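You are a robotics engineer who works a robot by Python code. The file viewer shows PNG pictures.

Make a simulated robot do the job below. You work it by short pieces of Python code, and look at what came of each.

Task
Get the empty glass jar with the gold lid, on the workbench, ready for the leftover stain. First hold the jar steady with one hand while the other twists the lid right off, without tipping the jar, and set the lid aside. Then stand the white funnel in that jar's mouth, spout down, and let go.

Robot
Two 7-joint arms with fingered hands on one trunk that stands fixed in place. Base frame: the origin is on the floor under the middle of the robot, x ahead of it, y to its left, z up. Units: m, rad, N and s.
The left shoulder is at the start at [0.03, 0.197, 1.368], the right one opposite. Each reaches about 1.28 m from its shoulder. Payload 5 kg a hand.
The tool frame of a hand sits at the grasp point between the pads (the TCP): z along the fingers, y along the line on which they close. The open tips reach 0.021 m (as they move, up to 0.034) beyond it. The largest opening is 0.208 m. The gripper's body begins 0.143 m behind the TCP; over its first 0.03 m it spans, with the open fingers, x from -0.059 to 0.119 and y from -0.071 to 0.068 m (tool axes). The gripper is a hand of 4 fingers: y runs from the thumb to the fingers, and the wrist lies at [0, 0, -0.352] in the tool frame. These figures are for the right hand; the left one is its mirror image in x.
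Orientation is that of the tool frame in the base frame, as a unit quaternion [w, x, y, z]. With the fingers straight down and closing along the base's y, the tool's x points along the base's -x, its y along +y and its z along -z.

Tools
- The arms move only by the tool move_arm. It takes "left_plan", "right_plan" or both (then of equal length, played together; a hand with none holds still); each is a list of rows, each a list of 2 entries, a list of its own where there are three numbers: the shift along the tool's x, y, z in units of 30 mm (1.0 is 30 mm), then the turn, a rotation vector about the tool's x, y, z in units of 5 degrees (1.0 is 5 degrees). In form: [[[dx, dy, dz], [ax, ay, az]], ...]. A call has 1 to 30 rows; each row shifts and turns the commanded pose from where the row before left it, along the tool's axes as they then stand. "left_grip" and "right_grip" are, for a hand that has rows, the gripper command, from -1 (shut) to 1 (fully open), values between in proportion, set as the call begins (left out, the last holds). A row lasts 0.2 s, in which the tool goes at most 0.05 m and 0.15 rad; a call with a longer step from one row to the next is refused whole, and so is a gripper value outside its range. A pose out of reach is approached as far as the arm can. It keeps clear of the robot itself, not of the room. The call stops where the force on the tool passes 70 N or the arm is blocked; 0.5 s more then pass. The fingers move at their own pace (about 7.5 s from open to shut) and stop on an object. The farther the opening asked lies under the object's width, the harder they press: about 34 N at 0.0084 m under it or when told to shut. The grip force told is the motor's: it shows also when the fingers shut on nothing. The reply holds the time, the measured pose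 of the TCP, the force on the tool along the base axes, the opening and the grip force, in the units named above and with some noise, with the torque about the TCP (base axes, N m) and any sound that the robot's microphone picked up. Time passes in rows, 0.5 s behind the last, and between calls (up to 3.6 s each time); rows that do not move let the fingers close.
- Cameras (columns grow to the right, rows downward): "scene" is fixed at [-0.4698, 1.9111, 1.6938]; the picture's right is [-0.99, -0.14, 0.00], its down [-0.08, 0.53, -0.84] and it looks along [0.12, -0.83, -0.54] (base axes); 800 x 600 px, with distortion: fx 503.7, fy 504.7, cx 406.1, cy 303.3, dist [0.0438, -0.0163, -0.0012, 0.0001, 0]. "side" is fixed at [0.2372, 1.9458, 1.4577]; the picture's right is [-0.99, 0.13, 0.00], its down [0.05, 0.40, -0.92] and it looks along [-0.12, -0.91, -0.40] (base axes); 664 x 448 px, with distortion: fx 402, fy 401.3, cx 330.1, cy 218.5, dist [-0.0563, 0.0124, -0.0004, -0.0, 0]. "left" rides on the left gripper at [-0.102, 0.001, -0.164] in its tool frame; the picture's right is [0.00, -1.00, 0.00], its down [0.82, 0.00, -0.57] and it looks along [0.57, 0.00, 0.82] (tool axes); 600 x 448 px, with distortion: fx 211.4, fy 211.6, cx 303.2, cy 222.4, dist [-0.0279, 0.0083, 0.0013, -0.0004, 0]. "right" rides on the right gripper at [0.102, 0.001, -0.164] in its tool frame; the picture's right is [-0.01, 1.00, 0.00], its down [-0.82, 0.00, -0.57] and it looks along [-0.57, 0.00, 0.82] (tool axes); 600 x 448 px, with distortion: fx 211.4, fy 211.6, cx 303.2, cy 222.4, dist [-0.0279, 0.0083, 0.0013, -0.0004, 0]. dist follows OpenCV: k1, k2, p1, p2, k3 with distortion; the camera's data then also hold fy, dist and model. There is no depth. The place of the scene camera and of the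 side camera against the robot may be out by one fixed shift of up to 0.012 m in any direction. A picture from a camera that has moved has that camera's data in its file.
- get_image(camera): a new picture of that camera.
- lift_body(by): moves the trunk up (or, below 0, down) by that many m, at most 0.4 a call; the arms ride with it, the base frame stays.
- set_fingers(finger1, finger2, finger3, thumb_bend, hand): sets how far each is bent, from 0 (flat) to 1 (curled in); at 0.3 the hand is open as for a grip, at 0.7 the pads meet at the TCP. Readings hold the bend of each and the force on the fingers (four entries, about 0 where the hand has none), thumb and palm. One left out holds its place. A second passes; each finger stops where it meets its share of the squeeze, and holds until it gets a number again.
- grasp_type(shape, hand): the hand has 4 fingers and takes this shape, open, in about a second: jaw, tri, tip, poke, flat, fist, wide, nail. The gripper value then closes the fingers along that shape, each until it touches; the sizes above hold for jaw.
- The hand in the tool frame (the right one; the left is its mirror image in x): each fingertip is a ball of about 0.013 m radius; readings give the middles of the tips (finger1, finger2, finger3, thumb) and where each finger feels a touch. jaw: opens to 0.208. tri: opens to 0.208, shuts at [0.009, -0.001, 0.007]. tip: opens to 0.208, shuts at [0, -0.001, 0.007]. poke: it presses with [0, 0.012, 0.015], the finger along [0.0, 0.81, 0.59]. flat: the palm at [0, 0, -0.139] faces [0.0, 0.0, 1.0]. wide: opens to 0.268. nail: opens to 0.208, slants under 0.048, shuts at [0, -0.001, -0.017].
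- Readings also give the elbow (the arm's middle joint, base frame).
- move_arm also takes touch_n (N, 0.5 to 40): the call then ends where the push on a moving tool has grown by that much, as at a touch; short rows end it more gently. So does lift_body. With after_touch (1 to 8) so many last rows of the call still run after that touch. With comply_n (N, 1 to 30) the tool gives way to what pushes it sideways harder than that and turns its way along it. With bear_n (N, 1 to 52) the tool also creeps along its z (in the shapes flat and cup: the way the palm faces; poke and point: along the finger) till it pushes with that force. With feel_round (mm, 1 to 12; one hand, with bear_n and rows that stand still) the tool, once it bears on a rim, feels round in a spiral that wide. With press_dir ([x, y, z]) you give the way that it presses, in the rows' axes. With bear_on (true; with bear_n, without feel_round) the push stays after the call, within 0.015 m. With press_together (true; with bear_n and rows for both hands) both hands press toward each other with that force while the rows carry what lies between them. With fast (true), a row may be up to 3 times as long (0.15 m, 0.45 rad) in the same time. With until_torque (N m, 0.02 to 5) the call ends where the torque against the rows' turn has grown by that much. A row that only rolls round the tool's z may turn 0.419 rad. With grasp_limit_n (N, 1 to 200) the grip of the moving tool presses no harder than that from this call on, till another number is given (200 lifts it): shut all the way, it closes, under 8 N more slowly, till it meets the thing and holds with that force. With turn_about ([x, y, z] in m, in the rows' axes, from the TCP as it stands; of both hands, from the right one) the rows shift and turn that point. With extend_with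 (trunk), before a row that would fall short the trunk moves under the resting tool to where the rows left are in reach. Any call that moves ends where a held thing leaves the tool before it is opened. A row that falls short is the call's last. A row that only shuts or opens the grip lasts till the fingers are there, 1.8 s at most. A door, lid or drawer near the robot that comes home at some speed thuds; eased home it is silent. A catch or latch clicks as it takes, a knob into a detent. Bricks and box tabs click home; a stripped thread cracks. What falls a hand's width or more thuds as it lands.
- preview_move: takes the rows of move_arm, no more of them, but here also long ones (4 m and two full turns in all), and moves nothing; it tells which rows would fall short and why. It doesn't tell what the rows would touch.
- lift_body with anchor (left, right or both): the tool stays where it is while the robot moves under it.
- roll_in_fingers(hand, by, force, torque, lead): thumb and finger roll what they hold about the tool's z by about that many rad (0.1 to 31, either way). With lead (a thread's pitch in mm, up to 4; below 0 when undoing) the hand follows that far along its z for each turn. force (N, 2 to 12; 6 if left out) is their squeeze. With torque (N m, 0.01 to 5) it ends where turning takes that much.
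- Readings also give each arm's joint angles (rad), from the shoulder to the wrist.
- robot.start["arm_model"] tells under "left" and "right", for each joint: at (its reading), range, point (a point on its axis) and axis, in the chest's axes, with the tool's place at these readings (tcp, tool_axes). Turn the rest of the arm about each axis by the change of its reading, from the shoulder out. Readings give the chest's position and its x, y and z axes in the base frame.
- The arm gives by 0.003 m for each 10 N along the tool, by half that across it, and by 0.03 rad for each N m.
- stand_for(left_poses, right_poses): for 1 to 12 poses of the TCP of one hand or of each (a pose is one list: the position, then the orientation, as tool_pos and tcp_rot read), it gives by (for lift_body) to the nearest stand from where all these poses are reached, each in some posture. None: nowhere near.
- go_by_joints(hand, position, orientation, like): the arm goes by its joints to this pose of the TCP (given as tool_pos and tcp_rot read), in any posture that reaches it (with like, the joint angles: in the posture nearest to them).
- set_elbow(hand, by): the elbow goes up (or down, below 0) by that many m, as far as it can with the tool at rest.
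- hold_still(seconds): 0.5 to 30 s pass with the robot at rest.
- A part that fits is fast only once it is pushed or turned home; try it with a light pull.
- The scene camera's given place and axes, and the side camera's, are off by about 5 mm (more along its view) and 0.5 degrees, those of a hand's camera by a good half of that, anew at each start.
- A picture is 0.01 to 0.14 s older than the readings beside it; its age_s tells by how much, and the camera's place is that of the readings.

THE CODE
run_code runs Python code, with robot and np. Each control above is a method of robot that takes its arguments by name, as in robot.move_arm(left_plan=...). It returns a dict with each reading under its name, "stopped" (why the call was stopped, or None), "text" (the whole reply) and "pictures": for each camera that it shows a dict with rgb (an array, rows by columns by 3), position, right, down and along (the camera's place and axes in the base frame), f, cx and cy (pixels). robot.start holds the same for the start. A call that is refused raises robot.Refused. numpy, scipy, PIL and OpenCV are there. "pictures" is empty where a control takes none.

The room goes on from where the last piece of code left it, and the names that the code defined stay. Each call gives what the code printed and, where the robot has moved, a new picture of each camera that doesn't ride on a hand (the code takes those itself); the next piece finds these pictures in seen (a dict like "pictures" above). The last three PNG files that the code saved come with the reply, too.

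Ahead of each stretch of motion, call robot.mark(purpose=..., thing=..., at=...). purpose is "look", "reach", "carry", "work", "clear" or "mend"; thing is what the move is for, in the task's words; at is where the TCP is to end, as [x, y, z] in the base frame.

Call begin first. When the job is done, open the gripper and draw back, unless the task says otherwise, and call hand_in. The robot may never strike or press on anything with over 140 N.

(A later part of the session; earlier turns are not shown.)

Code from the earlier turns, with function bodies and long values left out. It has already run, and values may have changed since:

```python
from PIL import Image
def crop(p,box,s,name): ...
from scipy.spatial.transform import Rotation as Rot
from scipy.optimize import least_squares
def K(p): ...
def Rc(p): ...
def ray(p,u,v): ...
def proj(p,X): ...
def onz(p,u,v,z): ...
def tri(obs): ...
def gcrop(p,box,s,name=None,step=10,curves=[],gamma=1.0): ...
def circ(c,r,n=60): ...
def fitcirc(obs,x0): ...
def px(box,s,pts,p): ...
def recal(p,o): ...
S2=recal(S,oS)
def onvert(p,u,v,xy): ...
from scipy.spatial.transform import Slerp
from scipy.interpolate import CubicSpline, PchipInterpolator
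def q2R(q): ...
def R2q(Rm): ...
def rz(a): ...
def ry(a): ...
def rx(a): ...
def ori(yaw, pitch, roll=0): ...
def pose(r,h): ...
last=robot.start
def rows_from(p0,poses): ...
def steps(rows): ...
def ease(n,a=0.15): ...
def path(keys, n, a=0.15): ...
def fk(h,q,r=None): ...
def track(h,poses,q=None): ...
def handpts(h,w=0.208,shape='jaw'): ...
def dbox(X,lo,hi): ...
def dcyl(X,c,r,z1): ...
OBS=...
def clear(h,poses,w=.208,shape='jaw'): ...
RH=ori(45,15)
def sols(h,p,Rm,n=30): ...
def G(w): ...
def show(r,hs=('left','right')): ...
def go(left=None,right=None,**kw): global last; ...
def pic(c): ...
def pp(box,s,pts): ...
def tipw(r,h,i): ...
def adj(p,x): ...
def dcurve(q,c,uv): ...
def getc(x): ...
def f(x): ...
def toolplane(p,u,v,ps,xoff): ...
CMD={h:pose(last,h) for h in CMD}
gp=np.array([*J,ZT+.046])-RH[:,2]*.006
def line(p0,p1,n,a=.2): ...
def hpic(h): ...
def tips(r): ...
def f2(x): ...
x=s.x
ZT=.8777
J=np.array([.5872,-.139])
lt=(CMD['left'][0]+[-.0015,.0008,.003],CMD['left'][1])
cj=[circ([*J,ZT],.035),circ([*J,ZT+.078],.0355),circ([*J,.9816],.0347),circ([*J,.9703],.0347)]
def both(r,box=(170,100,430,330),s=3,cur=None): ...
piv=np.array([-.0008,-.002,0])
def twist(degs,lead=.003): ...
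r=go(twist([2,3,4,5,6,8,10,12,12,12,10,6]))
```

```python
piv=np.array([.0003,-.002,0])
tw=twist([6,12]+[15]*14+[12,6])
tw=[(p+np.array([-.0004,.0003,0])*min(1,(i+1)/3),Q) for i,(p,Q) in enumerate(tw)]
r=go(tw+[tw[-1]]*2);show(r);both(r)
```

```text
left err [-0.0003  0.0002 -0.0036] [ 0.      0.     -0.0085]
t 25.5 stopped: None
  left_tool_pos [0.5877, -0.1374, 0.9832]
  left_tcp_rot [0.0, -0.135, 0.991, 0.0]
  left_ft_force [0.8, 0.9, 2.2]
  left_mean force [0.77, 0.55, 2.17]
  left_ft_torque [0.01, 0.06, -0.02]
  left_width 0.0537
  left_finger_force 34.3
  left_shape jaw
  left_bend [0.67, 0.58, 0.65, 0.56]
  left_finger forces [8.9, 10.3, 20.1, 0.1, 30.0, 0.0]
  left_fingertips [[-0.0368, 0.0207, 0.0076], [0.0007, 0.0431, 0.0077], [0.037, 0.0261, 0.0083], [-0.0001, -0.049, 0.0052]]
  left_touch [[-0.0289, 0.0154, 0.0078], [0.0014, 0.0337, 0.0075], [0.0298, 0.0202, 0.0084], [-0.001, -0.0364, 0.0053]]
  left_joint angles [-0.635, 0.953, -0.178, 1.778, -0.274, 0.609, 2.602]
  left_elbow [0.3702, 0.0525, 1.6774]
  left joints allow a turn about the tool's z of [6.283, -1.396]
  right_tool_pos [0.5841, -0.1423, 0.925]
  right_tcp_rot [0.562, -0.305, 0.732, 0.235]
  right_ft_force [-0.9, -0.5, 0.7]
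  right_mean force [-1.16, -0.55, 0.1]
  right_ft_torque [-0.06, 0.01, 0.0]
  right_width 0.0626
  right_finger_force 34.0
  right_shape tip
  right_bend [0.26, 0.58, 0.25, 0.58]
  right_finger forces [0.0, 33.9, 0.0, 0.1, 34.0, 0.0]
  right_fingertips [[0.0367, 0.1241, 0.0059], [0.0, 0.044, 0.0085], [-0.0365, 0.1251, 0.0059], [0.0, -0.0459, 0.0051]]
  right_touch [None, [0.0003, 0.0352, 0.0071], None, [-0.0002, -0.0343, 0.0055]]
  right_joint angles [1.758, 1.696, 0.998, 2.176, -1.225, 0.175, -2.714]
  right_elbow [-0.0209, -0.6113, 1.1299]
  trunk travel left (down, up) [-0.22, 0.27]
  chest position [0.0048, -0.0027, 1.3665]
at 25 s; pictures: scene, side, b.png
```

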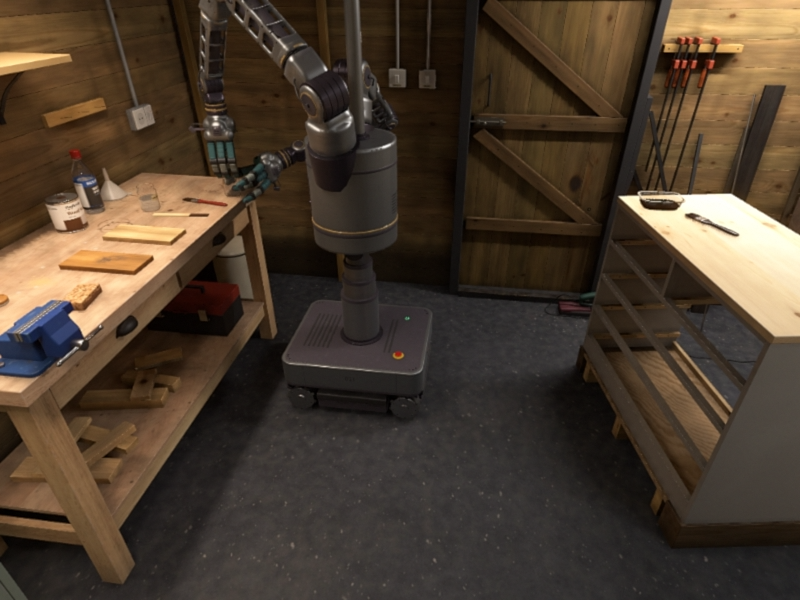

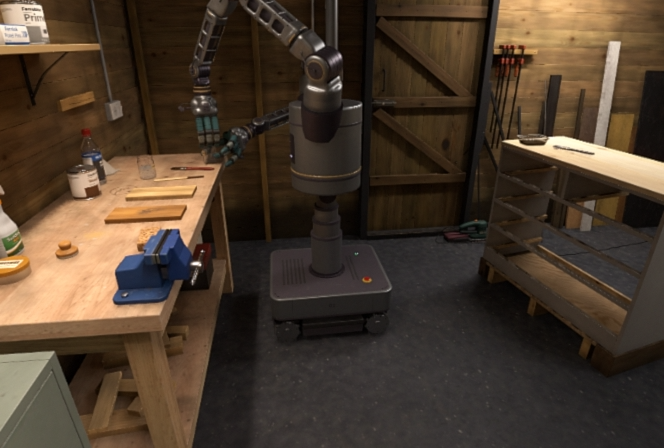

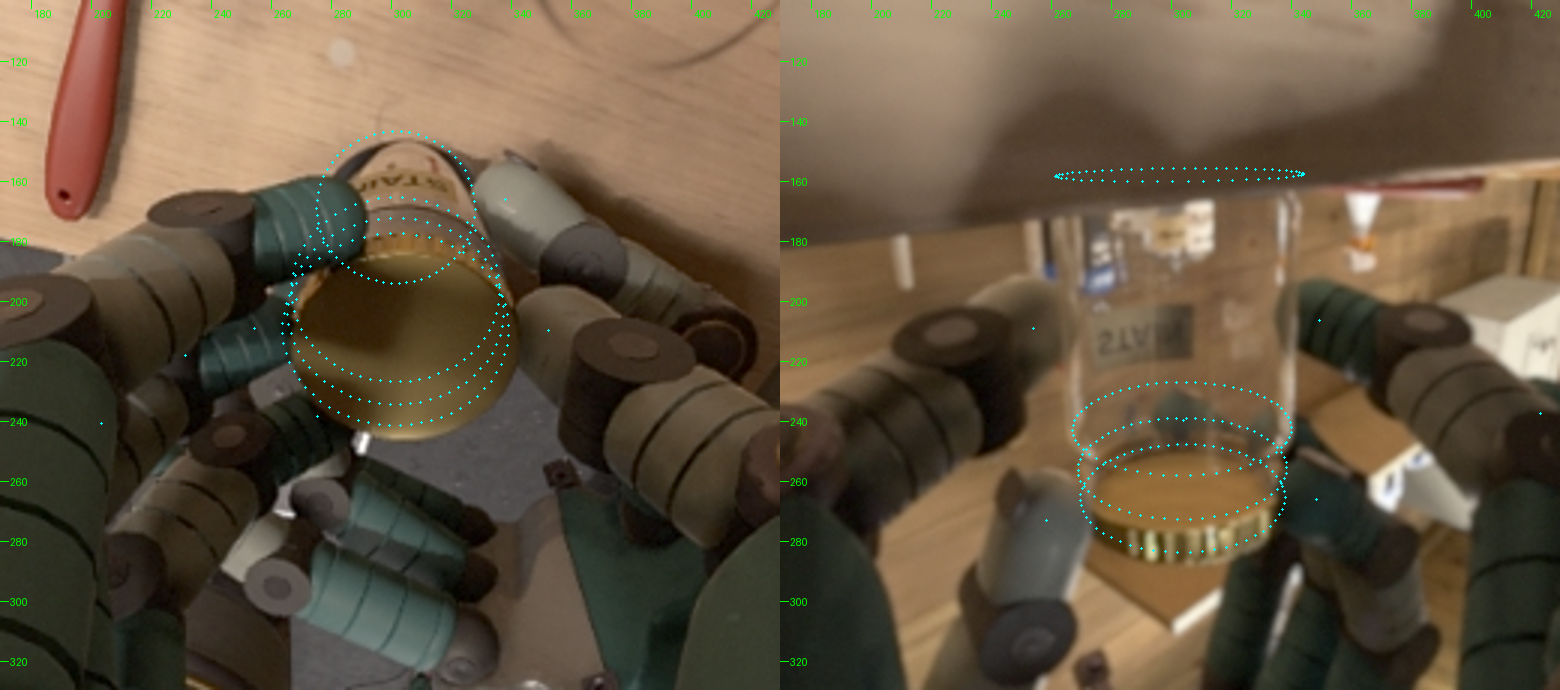

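```python
p,Q=CMD['left']
robot.mark(purpose='work',thing='lift the gold lid off',at=(p+[0,0,.008]).tolist())
r=go([(p+[0,0,.001*(i+1)],Q) for i in range(8)],touch_n=7);show(r);both(r)
```

```text
left err [ 0.0002  0.0007 -0.0025] [-0.0014 -0.0042 -0.0065]
t 27.3 stopped: None
  left_tool_pos [0.5882, -0.1369, 0.9923]
  left_tcp_rot [0.002, -0.136, 0.991, -0.001]
  left_ft_force [0.0, 0.8, -1.2]
  left_ft_torque [-0.03, 0.01, -0.04]
  left_width 0.0537
  left_finger_force 34.4
  left_shape jaw
  left_bend [0.67, 0.58, 0.65, 0.56]
  left_finger forces [10.9, 10.5, 18.6, 0.0, 29.2, 0.0]
  left_fingertips [[-0.0363, 0.022, 0.0085], [0.0007, 0.0431, 0.0077], [0.037, 0.0261, 0.0083], [-0.0001, -0.049, 0.0052]]
  left_touch [[-0.0294, 0.0158, 0.0086], [-0.0003, 0.0325, 0.0065], [0.0286, 0.0201, 0.0072], [0.0004, -0.0368, 0.0047]]
  left_joint angles [-0.641, 0.939, -0.18, 1.785, -0.272, 0.616, 2.602]
  left_elbow [0.364, 0.0541, 1.6803]
  left joints allow a turn about the tool's z of [6.283, -1.396]
  right_tool_pos [0.5843, -0.1422, 0.9249]
  right_tcp_rot [0.561, -0.306, 0.731, 0.237]
  right_ft_force [0.0, 0.5, 1.0]
  right_ft_torque [-0.01, 0.02, 0.01]
  right_width 0.0626
  right_finger_force 33.6
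  right_shape tip
  right_bend [0.26, 0.58, 0.25, 0.58]
  right_finger forces [0.1, 33.8, 0.1, 0.1, 33.8, 0.0]
  right_fingertips [[0.0367, 0.1241, 0.0059], [0.0, 0.044, 0.0085], [-0.0365, 0.1251, 0.0059], [0.0, -0.0459, 0.0051]]
  right_touch [None, [0.0001, 0.034, 0.0081], None, [-0.0003, -0.0346, 0.0049]]
  right_joint angles [1.758, 1.696, 0.998, 2.176, -1.225, 0.175, -2.71]
  right_elbow [-0.0209, -0.6113, 1.1299]
  trunk travel left (down, up) [-0.22, 0.27]
  chest position [0.0051, -0.0027, 1.3664]
at 27 s; pictures: scene, side, b.png
```

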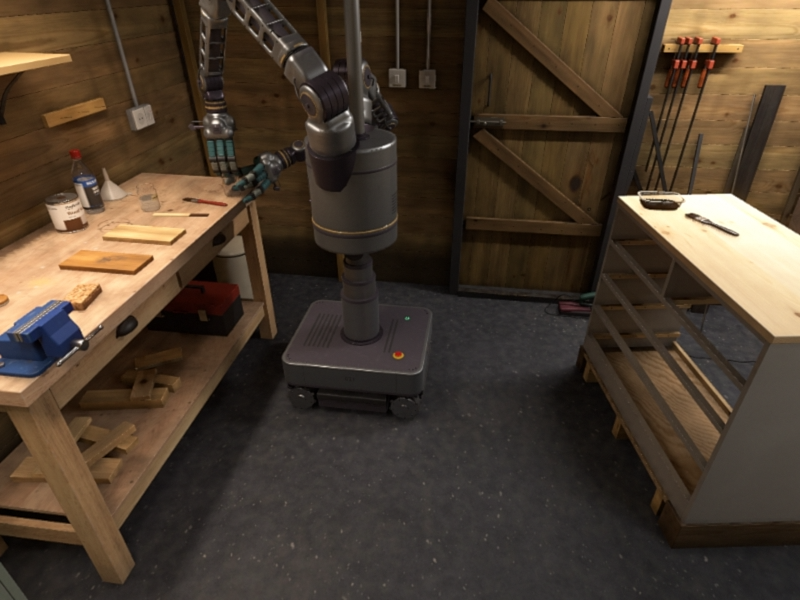

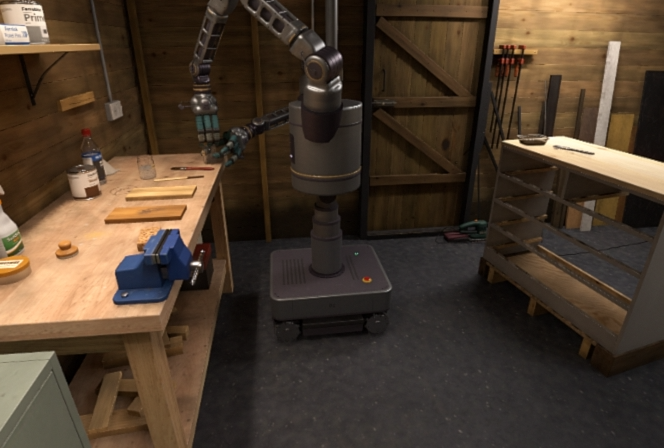

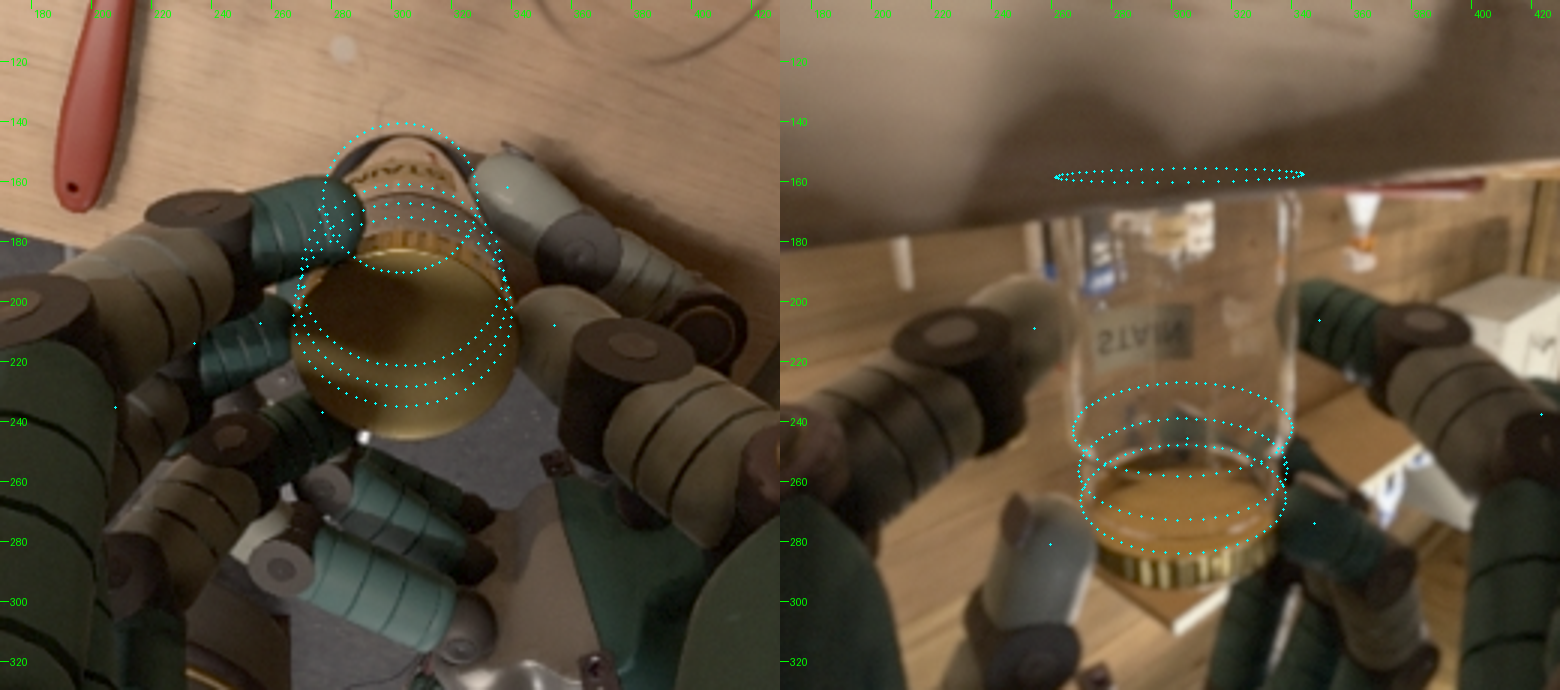

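```python
def spl(p0,way,Q1,n,a=.2):
    W=np.array([p0[0]]+list(way),float);t=np.r_[0,np.cumsum(np.linalg.norm(np.diff(W,axis=0),axis=1))];t/=t[-1]
    fpos=PchipInterpolator(t,W);sl=Slerp([0,1],Rot.from_matrix([p0[1],Q1]))
    return [(fpos(s),sl(min(s,1)).as_matrix()) for s in ease(n,a)]
p,Q=CMD['left'];LP=np.array([.76,-.205]);zl=ZT+.021+.0025
pl=spl(CMD['left'],[p+[0,0,.025],[.63,-.153,1.042],[.72,-.19,1.02],[*LP,.955],[*LP,zl+.012]],ori(0,90,0),16)
rl=rows_from(CMD['left'],pl);print(steps(rl),clear('left',pl[3:],.07));print(robot.preview_move(left_plan=rl)['text'])
robot.mark(purpose='carry',thing='gold lid',at=[*LP,zl])
r=go(pl);print(r['stopped'],r['left_tool_pos'],r['left_ft_force'])
if not r['stopped']:
    p,Q=CMD['left']
    r=go([(p-[0,0,.002*(i+1)],Q) for i in range(10)],touch_n=3);show(r)
gcrop(hpic('left'),(0,0,600,448),2,'l.png',step=50,gamma=.8);gcrop(hpic('right'),(170,100,430,330),4,'r.png',step=20,gamma=.7)
```

```text
(np.float64(0.02557319405949208), np.float64(0.021795331146856084)) {'bench': (np.float64(0.003), 12), 'wall': (np.float64(0.266), 9), 'jar': (np.float64(0.025), 3), 'jar2': (np.float64(0.16), 12), 'bottle': (np.float64(0.299), 8), 'batten': (np.float64(0.235), 9), 'shelf': (np.float64(0.337), 6)}
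every row is in reach
left fingertips at the last pose, as now bent (base frame): [[0.797, -0.184, 0.903], [0.76, -0.163, 0.903], [0.723, -0.18, 0.903], [0.76, -0.255, 0.906]]
left err [-0.0006 -0.0006 -0.0012] [-0.002  0.002 -0.004]
None [0.7594, -0.2056, 0.912] [0.1, 0.0, -0.6]
left err [-0.0014  0.0006  0.0101] [-0.002  0.002 -0.004]
t 32.6 stopped: stopped in row 6 (left hand): the force on the tool changed by as much as was asked; the commanded pose now lies on the row's line, as far along as the tool got
  left_tool_pos [0.7586, -0.2044, 0.9033]
  left_tcp_rot [-0.001, 0.002, 1.0, -0.001]
  left_ft_force [0.7, 0.5, 0.0]
  left_ft_torque [0.03, 0.0, 0.08]
  left_width 0.0537
  left_finger_force 33.7
  left_shape jaw
  left_bend [0.67, 0.58, 0.65, 0.56]
  left_finger forces [10.6, 10.5, 19.6, 0.1, 29.4, 0.0]
  left_fingertips [[-0.0363, 0.022, 0.0085], [0.0007, 0.0431, 0.0077], [0.037, 0.0261, 0.0083], [-0.0001, -0.049, 0.0052]]
  left_touch [[-0.029, 0.0155, 0.0081], [0.0011, 0.0332, 0.0067], [0.029, 0.0196, 0.0081], [-0.0006, -0.0372, 0.0049]]
  left_joint angles [-0.469, 1.347, -0.07, 1.072, -0.312, 0.901, 2.234]
  left_elbow [0.4535, 0.0192, 1.501]
  left joints allow a turn about the tool's z of [5.585, -1.222]
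  right_tool_pos [0.5855, -0.1423, 0.9247]
  right_tcp_rot [0.561, -0.305, 0.733, 0.235]
  right_ft_force [-0.5, 0.8, -0.6]
  right_ft_torque [0.04, 0.03, -0.02]
  right_width 0.0626
  right_finger_force 33.3
  right_shape tip
  right_bend [0.26, 0.58, 0.25, 0.58]
  right_finger forces [0.1, 33.9, 0.1, 0.0, 33.8, 0.1]
  right_fingertips [[0.0367, 0.1241, 0.0059], [0.0, 0.044, 0.0085], [-0.0365, 0.1251, 0.0059], [0.0, -0.0459, 0.0051]]
  right_touch [None, [0.0011, 0.0354, 0.0077], None, [-0.0003, -0.034, 0.0051]]
  right_joint angles [1.758, 1.696, 0.998, 2.178, -1.227, 0.175, -2.71]
  right_elbow [-0.0207, -0.6112, 1.1283]
  trunk travel left (down, up) [-0.22, 0.27]
  chest position [0.0047, -0.003, 1.3675]
  stopped in row 6 (left hand) the force on the tool changed by as much as was asked; the commanded pose now lies on the row's line, as far along as the tool got
at 33 s; pictures: scene, side, l.png, r.png
```

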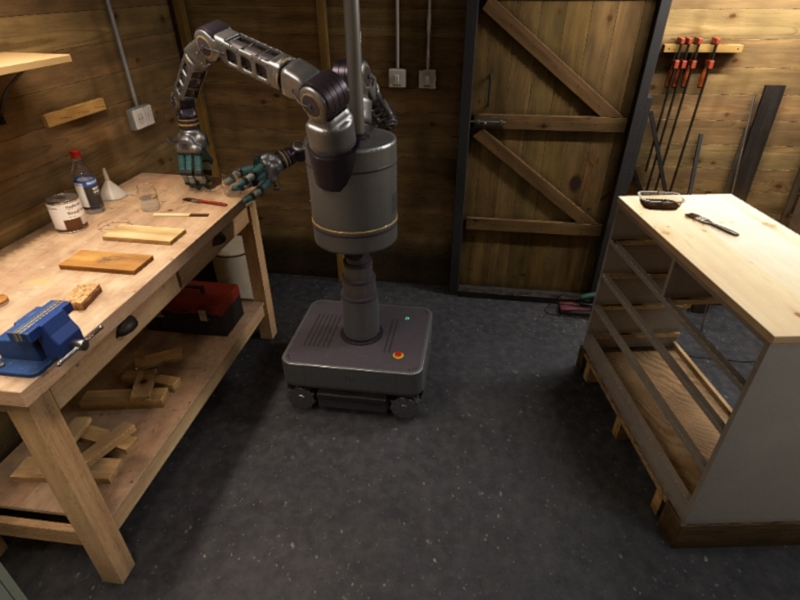

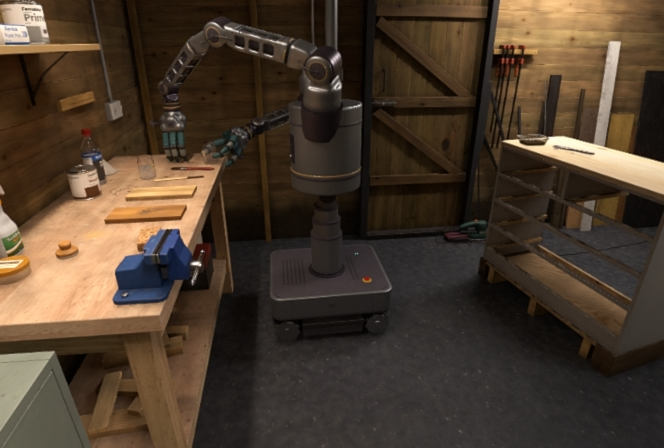

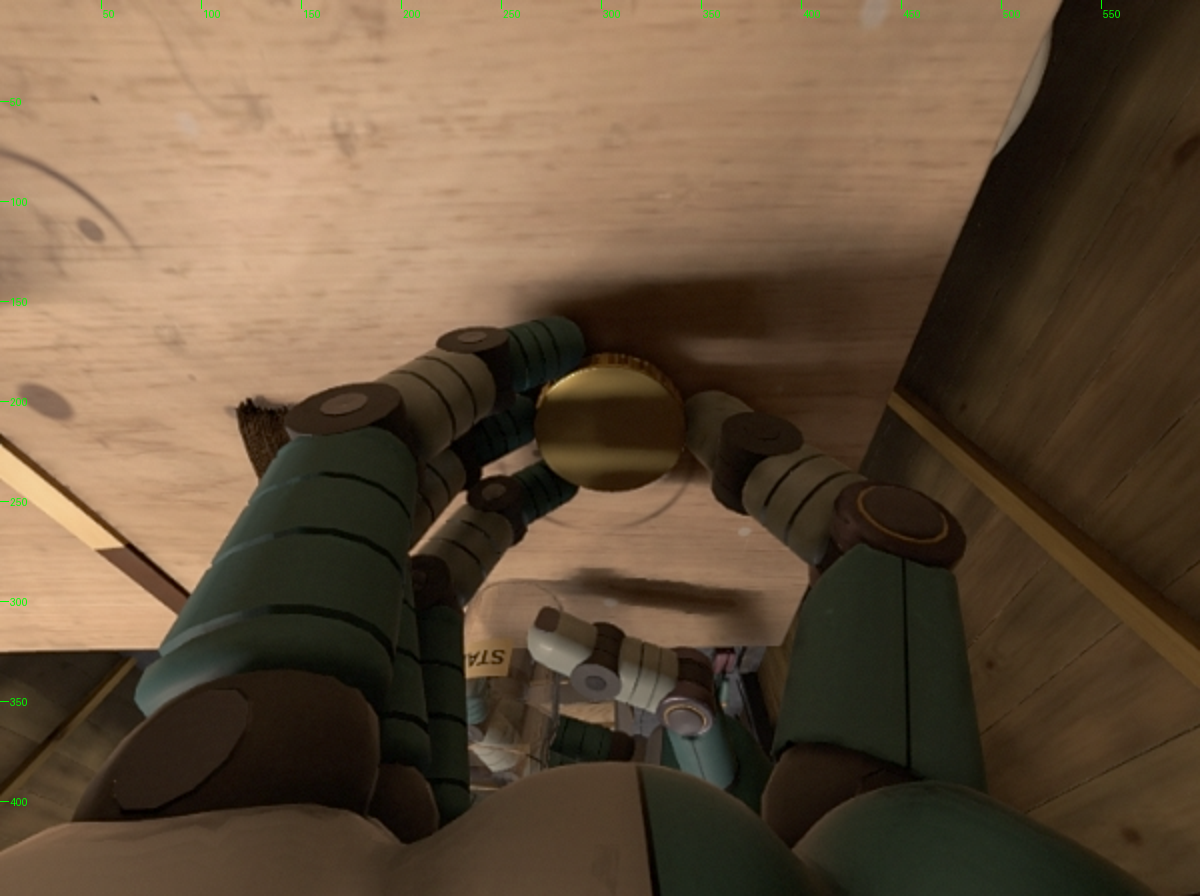

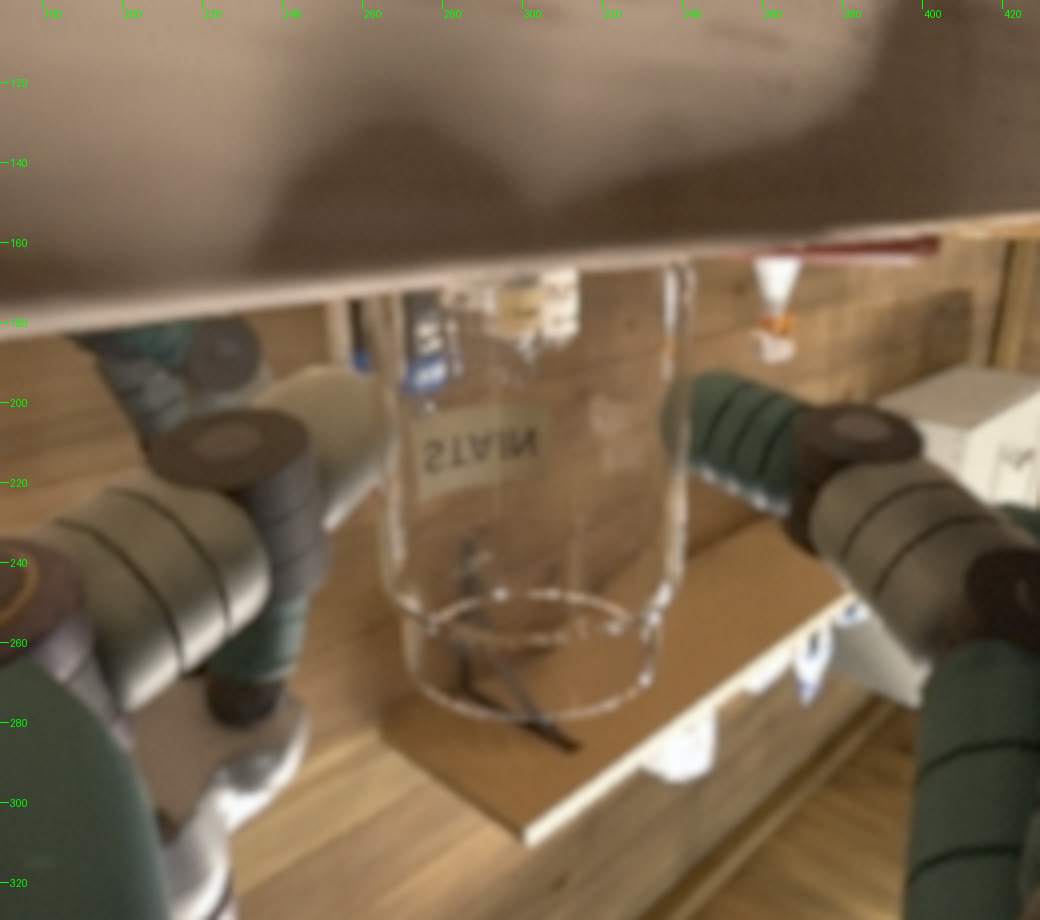

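```python
robot.mark(purpose='clear',thing='gold lid and glass jar',at=CMD['left'][0].tolist())
r=go([CMD['left']]*6,[CMD['right']]*6,left_grip=G(.09),right_grip=G(.10));show(r)
gcrop(hpic('left'),(150,120,450,420),3,'l.png',step=50,gamma=.8)
ZT=.879
C=getc(x)
rim=pp((370,90),5,[(470,770),(520,738),(600,718),(650,730),(676,775)])
print([onz(C['L1'],*uv,ZT+.002) for uv in rim])
def ff(z):
    return np.r_[dcurve(C['L1'],circ([z[0],z[1],ZT+.001],z[2],200),rim),proj(C['L1'],[z[0],z[1],z[3]])[0]-(518.7,292.2),proj(C['R1'],[z[0],z[1],z[3]])[0]-(221.7,183.3),proj(C['R2'],[z[0],z[1],z[3]])[0]-(211.3,195.7),
      proj(C['R1'],circ([z[0],z[1],ZT+.003],z[2],200))[:,0].min()-195.7,proj(C['R1'],circ([z[0],z[1],ZT+.003],z[2],200))[:,0].max()-236.3,proj(C['R1'],[z[0],z[1],z[4]])[0][1]-166.7,proj(C['L1'],[z[0],z[1],z[4]])[0]-(500.5,272)]
s=least_squares(ff,[1.085,-.028,.055,1.005,.95]);print(s.x,s.fun);FN=s.x
```

```text
left err [0.0002 0.0001 0.0005] [ 0.004 -0.002  0.004]
right err [0.0019 0.0006 0.0005] [0.0031 0.0007 0.0062]
t 35.5 stopped: None
  left_tool_pos [0.7588, -0.2043, 0.9038]
  left_tcp_rot [0.0, 0.0, 1.0, 0.001]
  left_ft_force [0.5, 1.5, 2.6]
  left_mean force [-0.04, 0.26, 1.58]
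  left_ft_torque [0.12, -0.05, 0.01]
  left_width 0.0908
  left_finger_force 0.1
  left_shape jaw
  left_bend [0.53, 0.52, 0.53, 0.53]
  left_finger forces [1.8, 0.0, 0.2, 0.1, 0.0, 0.1]
  left_fingertips [[-0.0361, 0.0579, 0.0083], [0.0003, 0.0586, 0.0087], [0.0372, 0.058, 0.0086], [-0.0004, -0.061, 0.0058]]
  left_touch [[-0.0372, 0.0578, 0.0243], None, None, None]
  left_joint angles [-0.473, 1.347, -0.072, 1.072, -0.314, 0.901, 2.238]
  left_elbow [0.455, 0.0155, 1.5044]
  left joints allow a turn about the tool's z of [5.585, -1.222]
  right_tool_pos [0.5854, -0.1423, 0.9249]
  right_tcp_rot [0.562, -0.305, 0.732, 0.236]
  right_ft_force [-0.3, 0.8, -1.2]
  right_mean force [0.05, -0.03, -0.22]
  right_ft_torque [0.01, -0.03, 0.0]
  right_width 0.0995
  right_finger_force 0.1
  right_shape tip
  right_bend [0.0, 0.51, 0.0, 0.51]
  right_finger forces [0.1, 0.0, 0.1, 0.0, 0.0, 0.0]
  right_fingertips [[0.0369, 0.1642, -0.0214], [-0.0003, 0.0631, 0.0089], [-0.0373, 0.1637, -0.0205], [0.0, -0.0656, 0.0057]]
  right_joint angles [1.759, 1.696, 0.998, 2.178, -1.227, 0.175, -2.712]
  right_elbow [-0.0216, -0.6108, 1.1302]
  right joints allow a turn about the tool's z of [6.283, -0.349]
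  trunk travel left (down, up) [-0.22, 0.27]
  chest position [0.0046, -0.0029, 1.3675]
[array([ 1.0315, -0.0425,  0.881 ]), array([ 1.0295, -0.0171,  0.881 ]), array([1.0459, 0.0141, 0.881 ]), array([1.0718, 0.0278, 0.881 ]), array([1.1123, 0.0261, 0.881 ])]
[ 1.0863 -0.0263  0.0578  1.004   0.9514] [-0.5841 -0.4447 -0.4823 -0.8612  0.6763  1.0603  0.1521 -0.618  -0.7362 -0.1716 -0.7436  0.2181 -1.4608 -0.219  -0.2881  0.4826]
at 36 s; pictures: scene, side, l.png
```

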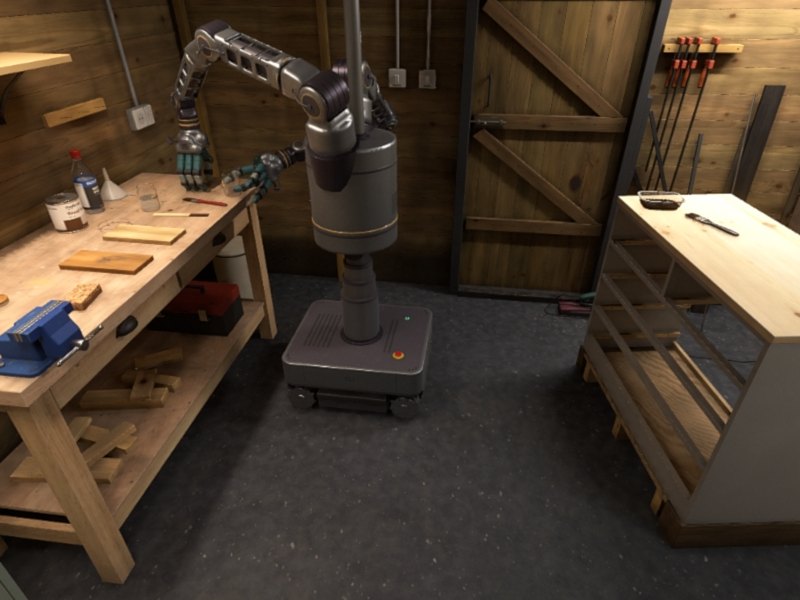

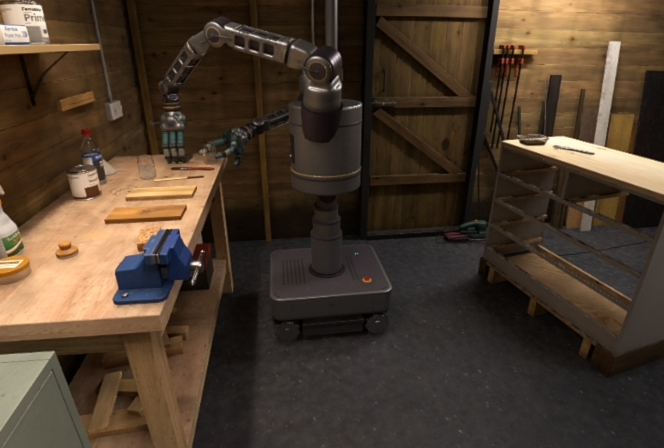

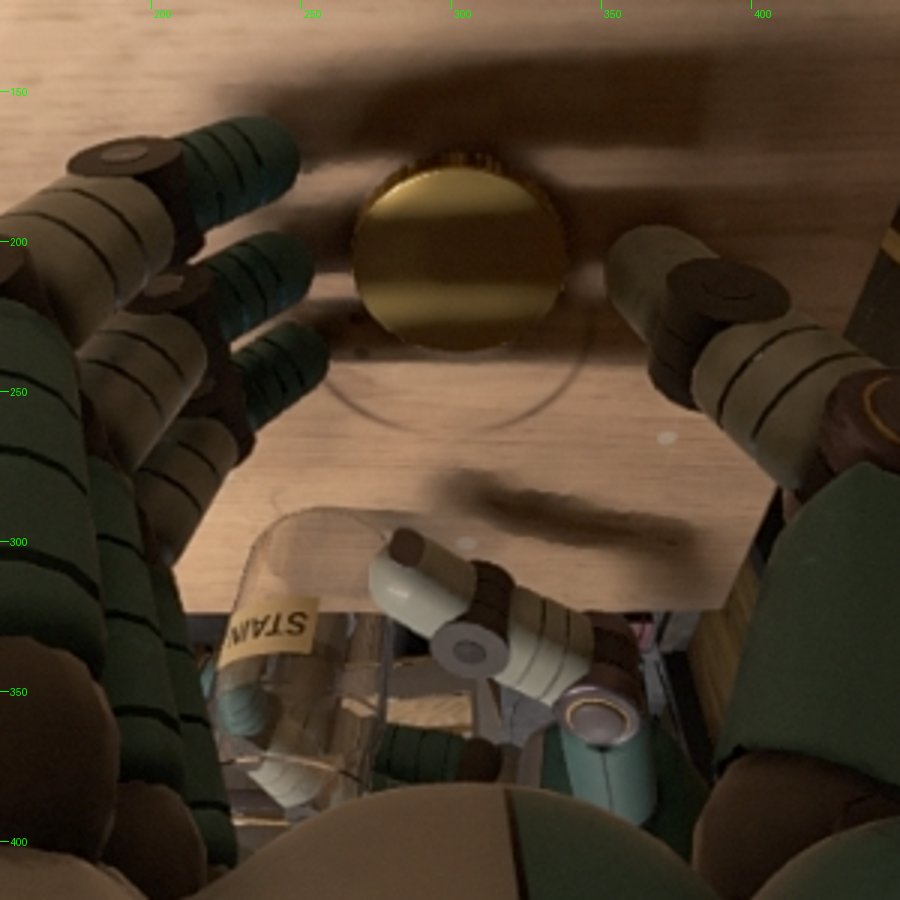

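```python
CMD={h:pose(last,h) for h in CMD}
print(onz(C['L1'],531,205,ZT+.01),onz(C['L1'],560,184.5,ZT+.01),tri([(C['R1'],270,210),(C['R'],572,340),(S2,74.5,150.5)]))
OBS['wall']=lambda X:1.146-X[:,0]
OBS['lid']=lambda X:dcyl(X,LP,.036,ZT+.013)
F=FN[:2]
def dfun(X):
    rr_=np.linalg.norm(X[:,:2]-F,axis=1);return np.minimum(dcyl(X,F,.009,1.004),np.maximum((rr_-.058)*.83+(X[:,2]-ZT)*.56,X[:,2]-.951))
OBS['funnel']=dfun
YF,PF=48,35
RF=ori(YF,PF);fp=np.array([*F,.969])-RF[:,2]*.007;fpre=fp-RF[:,2]*.075
p0=CMD['right'][0]
keys=[(0,*p0,45,15,0),(.13,*(p0-RH[:,2]*.035+[0,0,.025]),45,16,0),(.36,.56,-.225,1.075,45,27,0),(.62,.76,-.215,1.115,46,35,0),(.86,*(fpre-RF[:,2]*.075),YF,PF,0),(1,*fpre,YF,PF,0)]
pr=path(keys,26,a=.12)
q0=CMD['left'][0]
m=np.array([np.sin(np.radians(25))*.5,np.sin(np.radians(25))*.866,np.cos(np.radians(25))])
def Rzy(z,y):
    z=np.array(z,float);z/=np.linalg.norm(z);y=np.array(y,float);y-=z*(y@z);y/=np.linalg.norm(y);return np.c_[np.cross(y,z),y,z]
QL=Rzy(-m,[.866,-.5,0])
pl0=spl(CMD['left'],[q0+[0,0,.04],[.745,-.12,1.12],[.72,.10,1.29]],CMD['left'][1],19,a=.15)
sl=Slerp([0,1],Rot.from_matrix([CMD['left'][1],QL]));tt=np.r_[0,0,0,ease(20,.12),1,1,1]
pl=[(pl0[min(i,18)][0],sl(min(1,tt[i])).as_matrix()) for i in range(26)]
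rr=rows_from(CMD['right'],pr);rl=rows_from(CMD['left'],pl);print(steps(rr),steps(rl))
print('R',clear('right',pr[3:],.10,'tip'));print('Rg',clear('right',[(fp,RF)],.06,'tip'));print('L',clear('left',pl[4:],.14))
def armpts(h,ps,q,w,shape):
    hp=handpts(h,w,shape);X=np.c_[hp[:,:3]@ps[1].T+ps[0],hp[:,3]];j=fk(h,q)[2]
    return np.r_[X,[[*(j[3]+(j[5]-j[3])*t),.07] for t in np.linspace(0,1,8)]]
def handhand(pl,pr,wl=.14,wr=.08):
    ql,qr=track('left',pl),track('right',pr);o=[]
    for i in range(len(pl)):
        A=armpts('left',pl[i],ql[i],wl,'jaw');B=armpts('right',pr[i],qr[i],wr,'tip')
        o.append((np.linalg.norm(A[:,None,:3]-B[None,:,:3],axis=2)-A[:,None,3]-B[None,:,3]).min())
    print(ql[-1],qr[-1]);return np.round(o,3)
print(handhand(pl,pr))
hp=handpts('right',.1,'tip');print([round(float((OBS['jar'](hp[:,:3]@Q.T+p)-hp[:,3]).min()),3) for p,Q in pr])
print(robot.preview_move(left_plan=rl+[[[0,0,0],[0,0,0]]],right_plan=rows_from(CMD['right'],pr+[(fp,RF)]))['text'])
```

```text
[1.0217 0.1028 0.889 ] [1.011 0.157 0.889] (array([1.0431, 0.1387, 1.1209]), [array([ 0.6, -1.6]), array([0.4, 1.7]), array([ 0.7, -1. ])])
(np.float64(0.05647268825193358), np.float64(0.04565967032581458)) (np.float64(0.03373463237071478), np.float64(0.12011892407111778))
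R {'bench': (np.float64(0.053), 0), 'wall': (np.float64(0.033), 22), 'jar': (np.float64(0.01), 2), 'jar2': (np.float64(0.039), 22), 'bottle': (np.float64(0.106), 22), 'batten': (np.float64(0.079), 21), 'shelf': (np.float64(0.351), 17), 'lid': (np.float64(0.103), 0), 'funnel': (np.float64(0.058), 22)}
Rg {'bench': (np.float64(0.065), 0), 'wall': (np.float64(0.008), 0), 'jar': (np.float64(0.268), 0), 'jar2': (np.float64(0.039), 0), 'bottle': (np.float64(0.045), 0), 'batten': (np.float64(0.071), 0), 'shelf': (np.float64(0.373), 0), 'lid': (np.float64(0.14), 0), 'funnel': (np.float64(0.022), 0)}
L {'bench': (np.float64(0.101), 0), 'wall': (np.float64(0.264), 0), 'jar': (np.float64(0.097), 0), 'jar2': (np.float64(0.132), 2), 'bottle': (np.float64(0.219), 10), 'batten': (np.float64(0.238), 0), 'shelf': (np.float64(0.025), 18), 'lid': (np.float64(0.096), 0), 'funnel': (np.float64(0.25), 0)}
[ 0.2769  0.7578  0.6183  1.2264 -0.327   1.4769 -0.1768] [ 0.6188  1.4682  1.0954  1.0595 -0.9078  0.5292 -2.3915]
[0.074 0.08  0.089 0.105 0.126 0.114 0.098 0.091 0.096 0.109 0.124 0.123 0.126 0.1   0.105 0.138 0.176 0.159 0.151 0.155 0.166 0.172 0.181 0.188 0.192 0.193]
[0.015, 0.014, 0.012, 0.014, 0.013, 0.01, 0.023, 0.046, 0.067, 0.08, 0.086, 0.094, 0.101, 0.102, 0.106, 0.107, 0.112, 0.133, 0.165, 0.198, 0.224, 0.239, 0.253, 0.253, 0.25, 0.249]
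every row is in reach
left fingertips at the last pose, as now bent (base frame): [[0.754, 0.039, 1.297], [0.771, 0.067, 1.281], [0.788, 0.097, 1.265], [0.668, 0.129, 1.283]]
right fingertips at the last pose, as now bent (base frame): [[0.935, 0.051, 0.954], [1.04, 0.016, 0.968], [0.963, 0.082, 1.014], [1.133, -0.071, 0.969]]
at 36 s; pictures: scene, side
```

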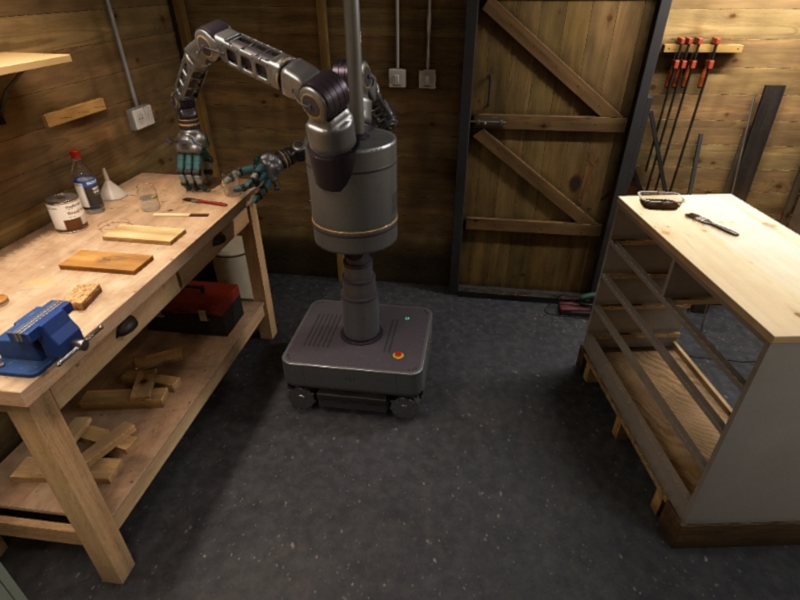

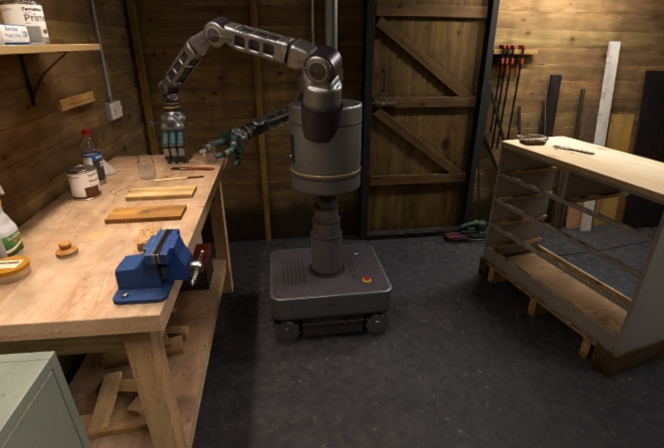

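```python
YF=46;RF=ori(YF,PF);fp=np.array([*F,.969])-RF[:,2]*.007;fpre=fp-RF[:,2]*.075
keys=[(0,*p0,45,15,0),(.13,*(p0-RH[:,2]*.05+[0,0,.025]),45,16,0),(.25,.535,-.195,1.03,45,21,0),(.38,.575,-.235,1.095,45,28,0),(.62,.77,-.22,1.125,46,35,0),(.88,*(fpre-RF[:,2]*.07),YF,PF,0),(1,*fpre,YF,PF,0)]
pr=path(keys,28,a=.12)
pl0=spl(CMD['left'],[q0+[0,0,.04],[.72,-.12,1.13],[.63,.10,1.29]],CMD['left'][1],19,a=.15)
tt=np.r_[0,0,0,ease(21,.12),1,1,1,1]
pl=[(pl0[min(i,18)][0],sl(min(1,tt[i])).as_matrix()) for i in range(28)]
rr=rows_from(CMD['right'],pr);rl=rows_from(CMD['left'],pl);print(steps(rr),steps(rl))
cr=clear('right',pr[4:],.10,'tip');cl=clear('left',pl[4:],.145);hh=handhand(pl,pr);print(cr,cl,hh,sep='\n')
dj=[round(float((OBS['jar'](hp[:,:3]@Q.T+p)-hp[:,3]).min()),3) for p,Q in pr];print(dj)
t=robot.preview_move(left_plan=rl,right_plan=rr)['text'];print(t)
ok=t.startswith('every row') and steps(rr)[0]<.05 and min(dj)>.011 and hh.min()>.05 and min(v[0] for v in cl.values())>.05
if ok:
    robot.mark(purpose='reach',thing='white funnel',at=fp.tolist())
    r=go(pl,pr,left_grip=G(.148));show(r)
    L3,R3=hpic('left'),hpic('right')
    cv=[circ([*F,ZT+.001],FN[2]),circ([*F,FN[4]],.009,20),circ([*F,FN[3]],.006,12)]
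    gcrop(R3,(150,100,450,330),4,'r.png',step=20,curves=cv+[tips(r)]);gcrop(L3,(0,0,600,448),2,'l.png',step=50,gamma=.8,curves=cv)
```

```text
(np.float64(0.04657392176239813), np.float64(0.04142850124629675)) (np.float64(0.03531975356723271), np.float64(0.11426697648816582))
[ 0.346   0.5612  0.6076  1.5537 -0.2365  1.3268 -0.1858] [ 0.621   1.4425  1.056   1.1083 -0.9359  0.4682 -2.3077]
{'bench': (np.float64(0.067), 0), 'wall': (np.float64(0.036), 23), 'jar': (np.float64(0.021), 0), 'jar2': (np.float64(0.034), 23), 'bottle': (np.float64(0.1), 23), 'batten': (np.float64(0.084), 23), 'shelf': (np.float64(0.347), 18), 'lid': (np.float64(0.12), 0), 'funnel': (np.float64(0.058), 23)}
{'bench': (np.float64(0.107), 0), 'wall': (np.float64(0.269), 0), 'jar': (np.float64(0.093), 0), 'jar2': (np.float64(0.135), 1), 'bottle': (np.float64(0.256), 5), 'batten': (np.float64(0.243), 0), 'shelf': (np.float64(0.115), 19), 'lid': (np.float64(0.102), 0), 'funnel': (np.float64(0.257), 0)}
[0.074 0.082 0.093 0.112 0.135 0.126 0.113 0.102 0.093 0.097 0.107 0.107 0.099 0.085 0.102 0.144 0.167 0.161 0.155 0.159 0.175 0.194 0.207 0.219 0.232 0.241
 0.245 0.247]
[0.015, 0.013, 0.014, 0.017, 0.021, 0.027, 0.038, 0.053, 0.068, 0.084, 0.095, 0.101, 0.107, 0.112, 0.112, 0.116, 0.117, 0.12, 0.131, 0.153, 0.177, 0.202, 0.223, 0.239, 0.243, 0.244, 0.243, 0.243]
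every row is in reach
left fingertips at the last pose, as now bent (base frame): [[0.664, 0.039, 1.297], [0.681, 0.068, 1.281], [0.697, 0.097, 1.265], [0.578, 0.129, 1.282]]
right fingertips at the last pose, as now bent (base frame): [[0.894, 0.012, 0.997], [0.998, -0.026, 1.01], [0.924, 0.042, 1.057], [1.089, -0.117, 1.012]]
left err [ 0.0027  0.0009 -0.0014] [-0.0048 -0.0045 -0.0039]
right err [ 0.      0.0007 -0.0001] [ 0.0005  0.0027 -0.0004]
t 42.3 stopped: None
  left_tool_pos [0.6327, 0.1009, 1.2886]
  left_tcp_rot [0.111, 0.847, 0.486, -0.187]
  left_ft_force [0.4, -0.3, -1.0]
  left_ft_torque [0.0, 0.01, -0.02]
  left_width 0.1472
  left_finger_force 0.0
  left_shape jaw
  left_bend [0.42, 0.42, 0.42, 0.42]
  left_finger forces [0.1, 0.1, 0.0, 0.1, 0.0, 0.0]
  left_fingertips [[-0.0376, 0.0867, 0.009], [0.0001, 0.086, 0.0088], [0.0365, 0.0857, 0.0091], [-0.0003, -0.0886, 0.0064]]
  left_joint angles [0.36, 0.55, 0.625, 1.569, -0.236, 1.319, -0.19]
  left_elbow [0.3007, 0.4, 1.7066]
  left joints allow a turn about the tool's z of [3.491, -3.491]
  right_tool_pos [1.0397, -0.0739, 1.0159]
  right_tcp_rot [0.424, -0.346, 0.817, 0.181]
  right_ft_force [-0.9, -0.8, -0.4]
  right_ft_torque [-0.01, 0.0, 0.01]
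  right_width 0.0994
  right_finger_force 0.2
  right_shape tip
  right_bend [0.0, 0.51, 0.0, 0.51]
  right_finger forces [0.0, 0.0, 0.0, 0.1, 0.0, 0.1]
  right_fingertips [[0.0369, 0.1642, -0.0214], [-0.0003, 0.0631, 0.0089], [-0.0373, 0.1637, -0.0205], [0.0, -0.0656, 0.0057]]
  right_joint angles [0.632, 1.424, 1.052, 1.143, -0.946, 0.457, -2.283]
  right_elbow [0.4369, -0.4457, 1.3276]
  right joints allow a turn about the tool's z of [6.283, -0.873]
  trunk travel left (down, up) [-0.22, 0.27]
  chest position [0.006, 0.0011, 1.3664]
at 42 s; pictures: scene, side, r.png, l.png
```

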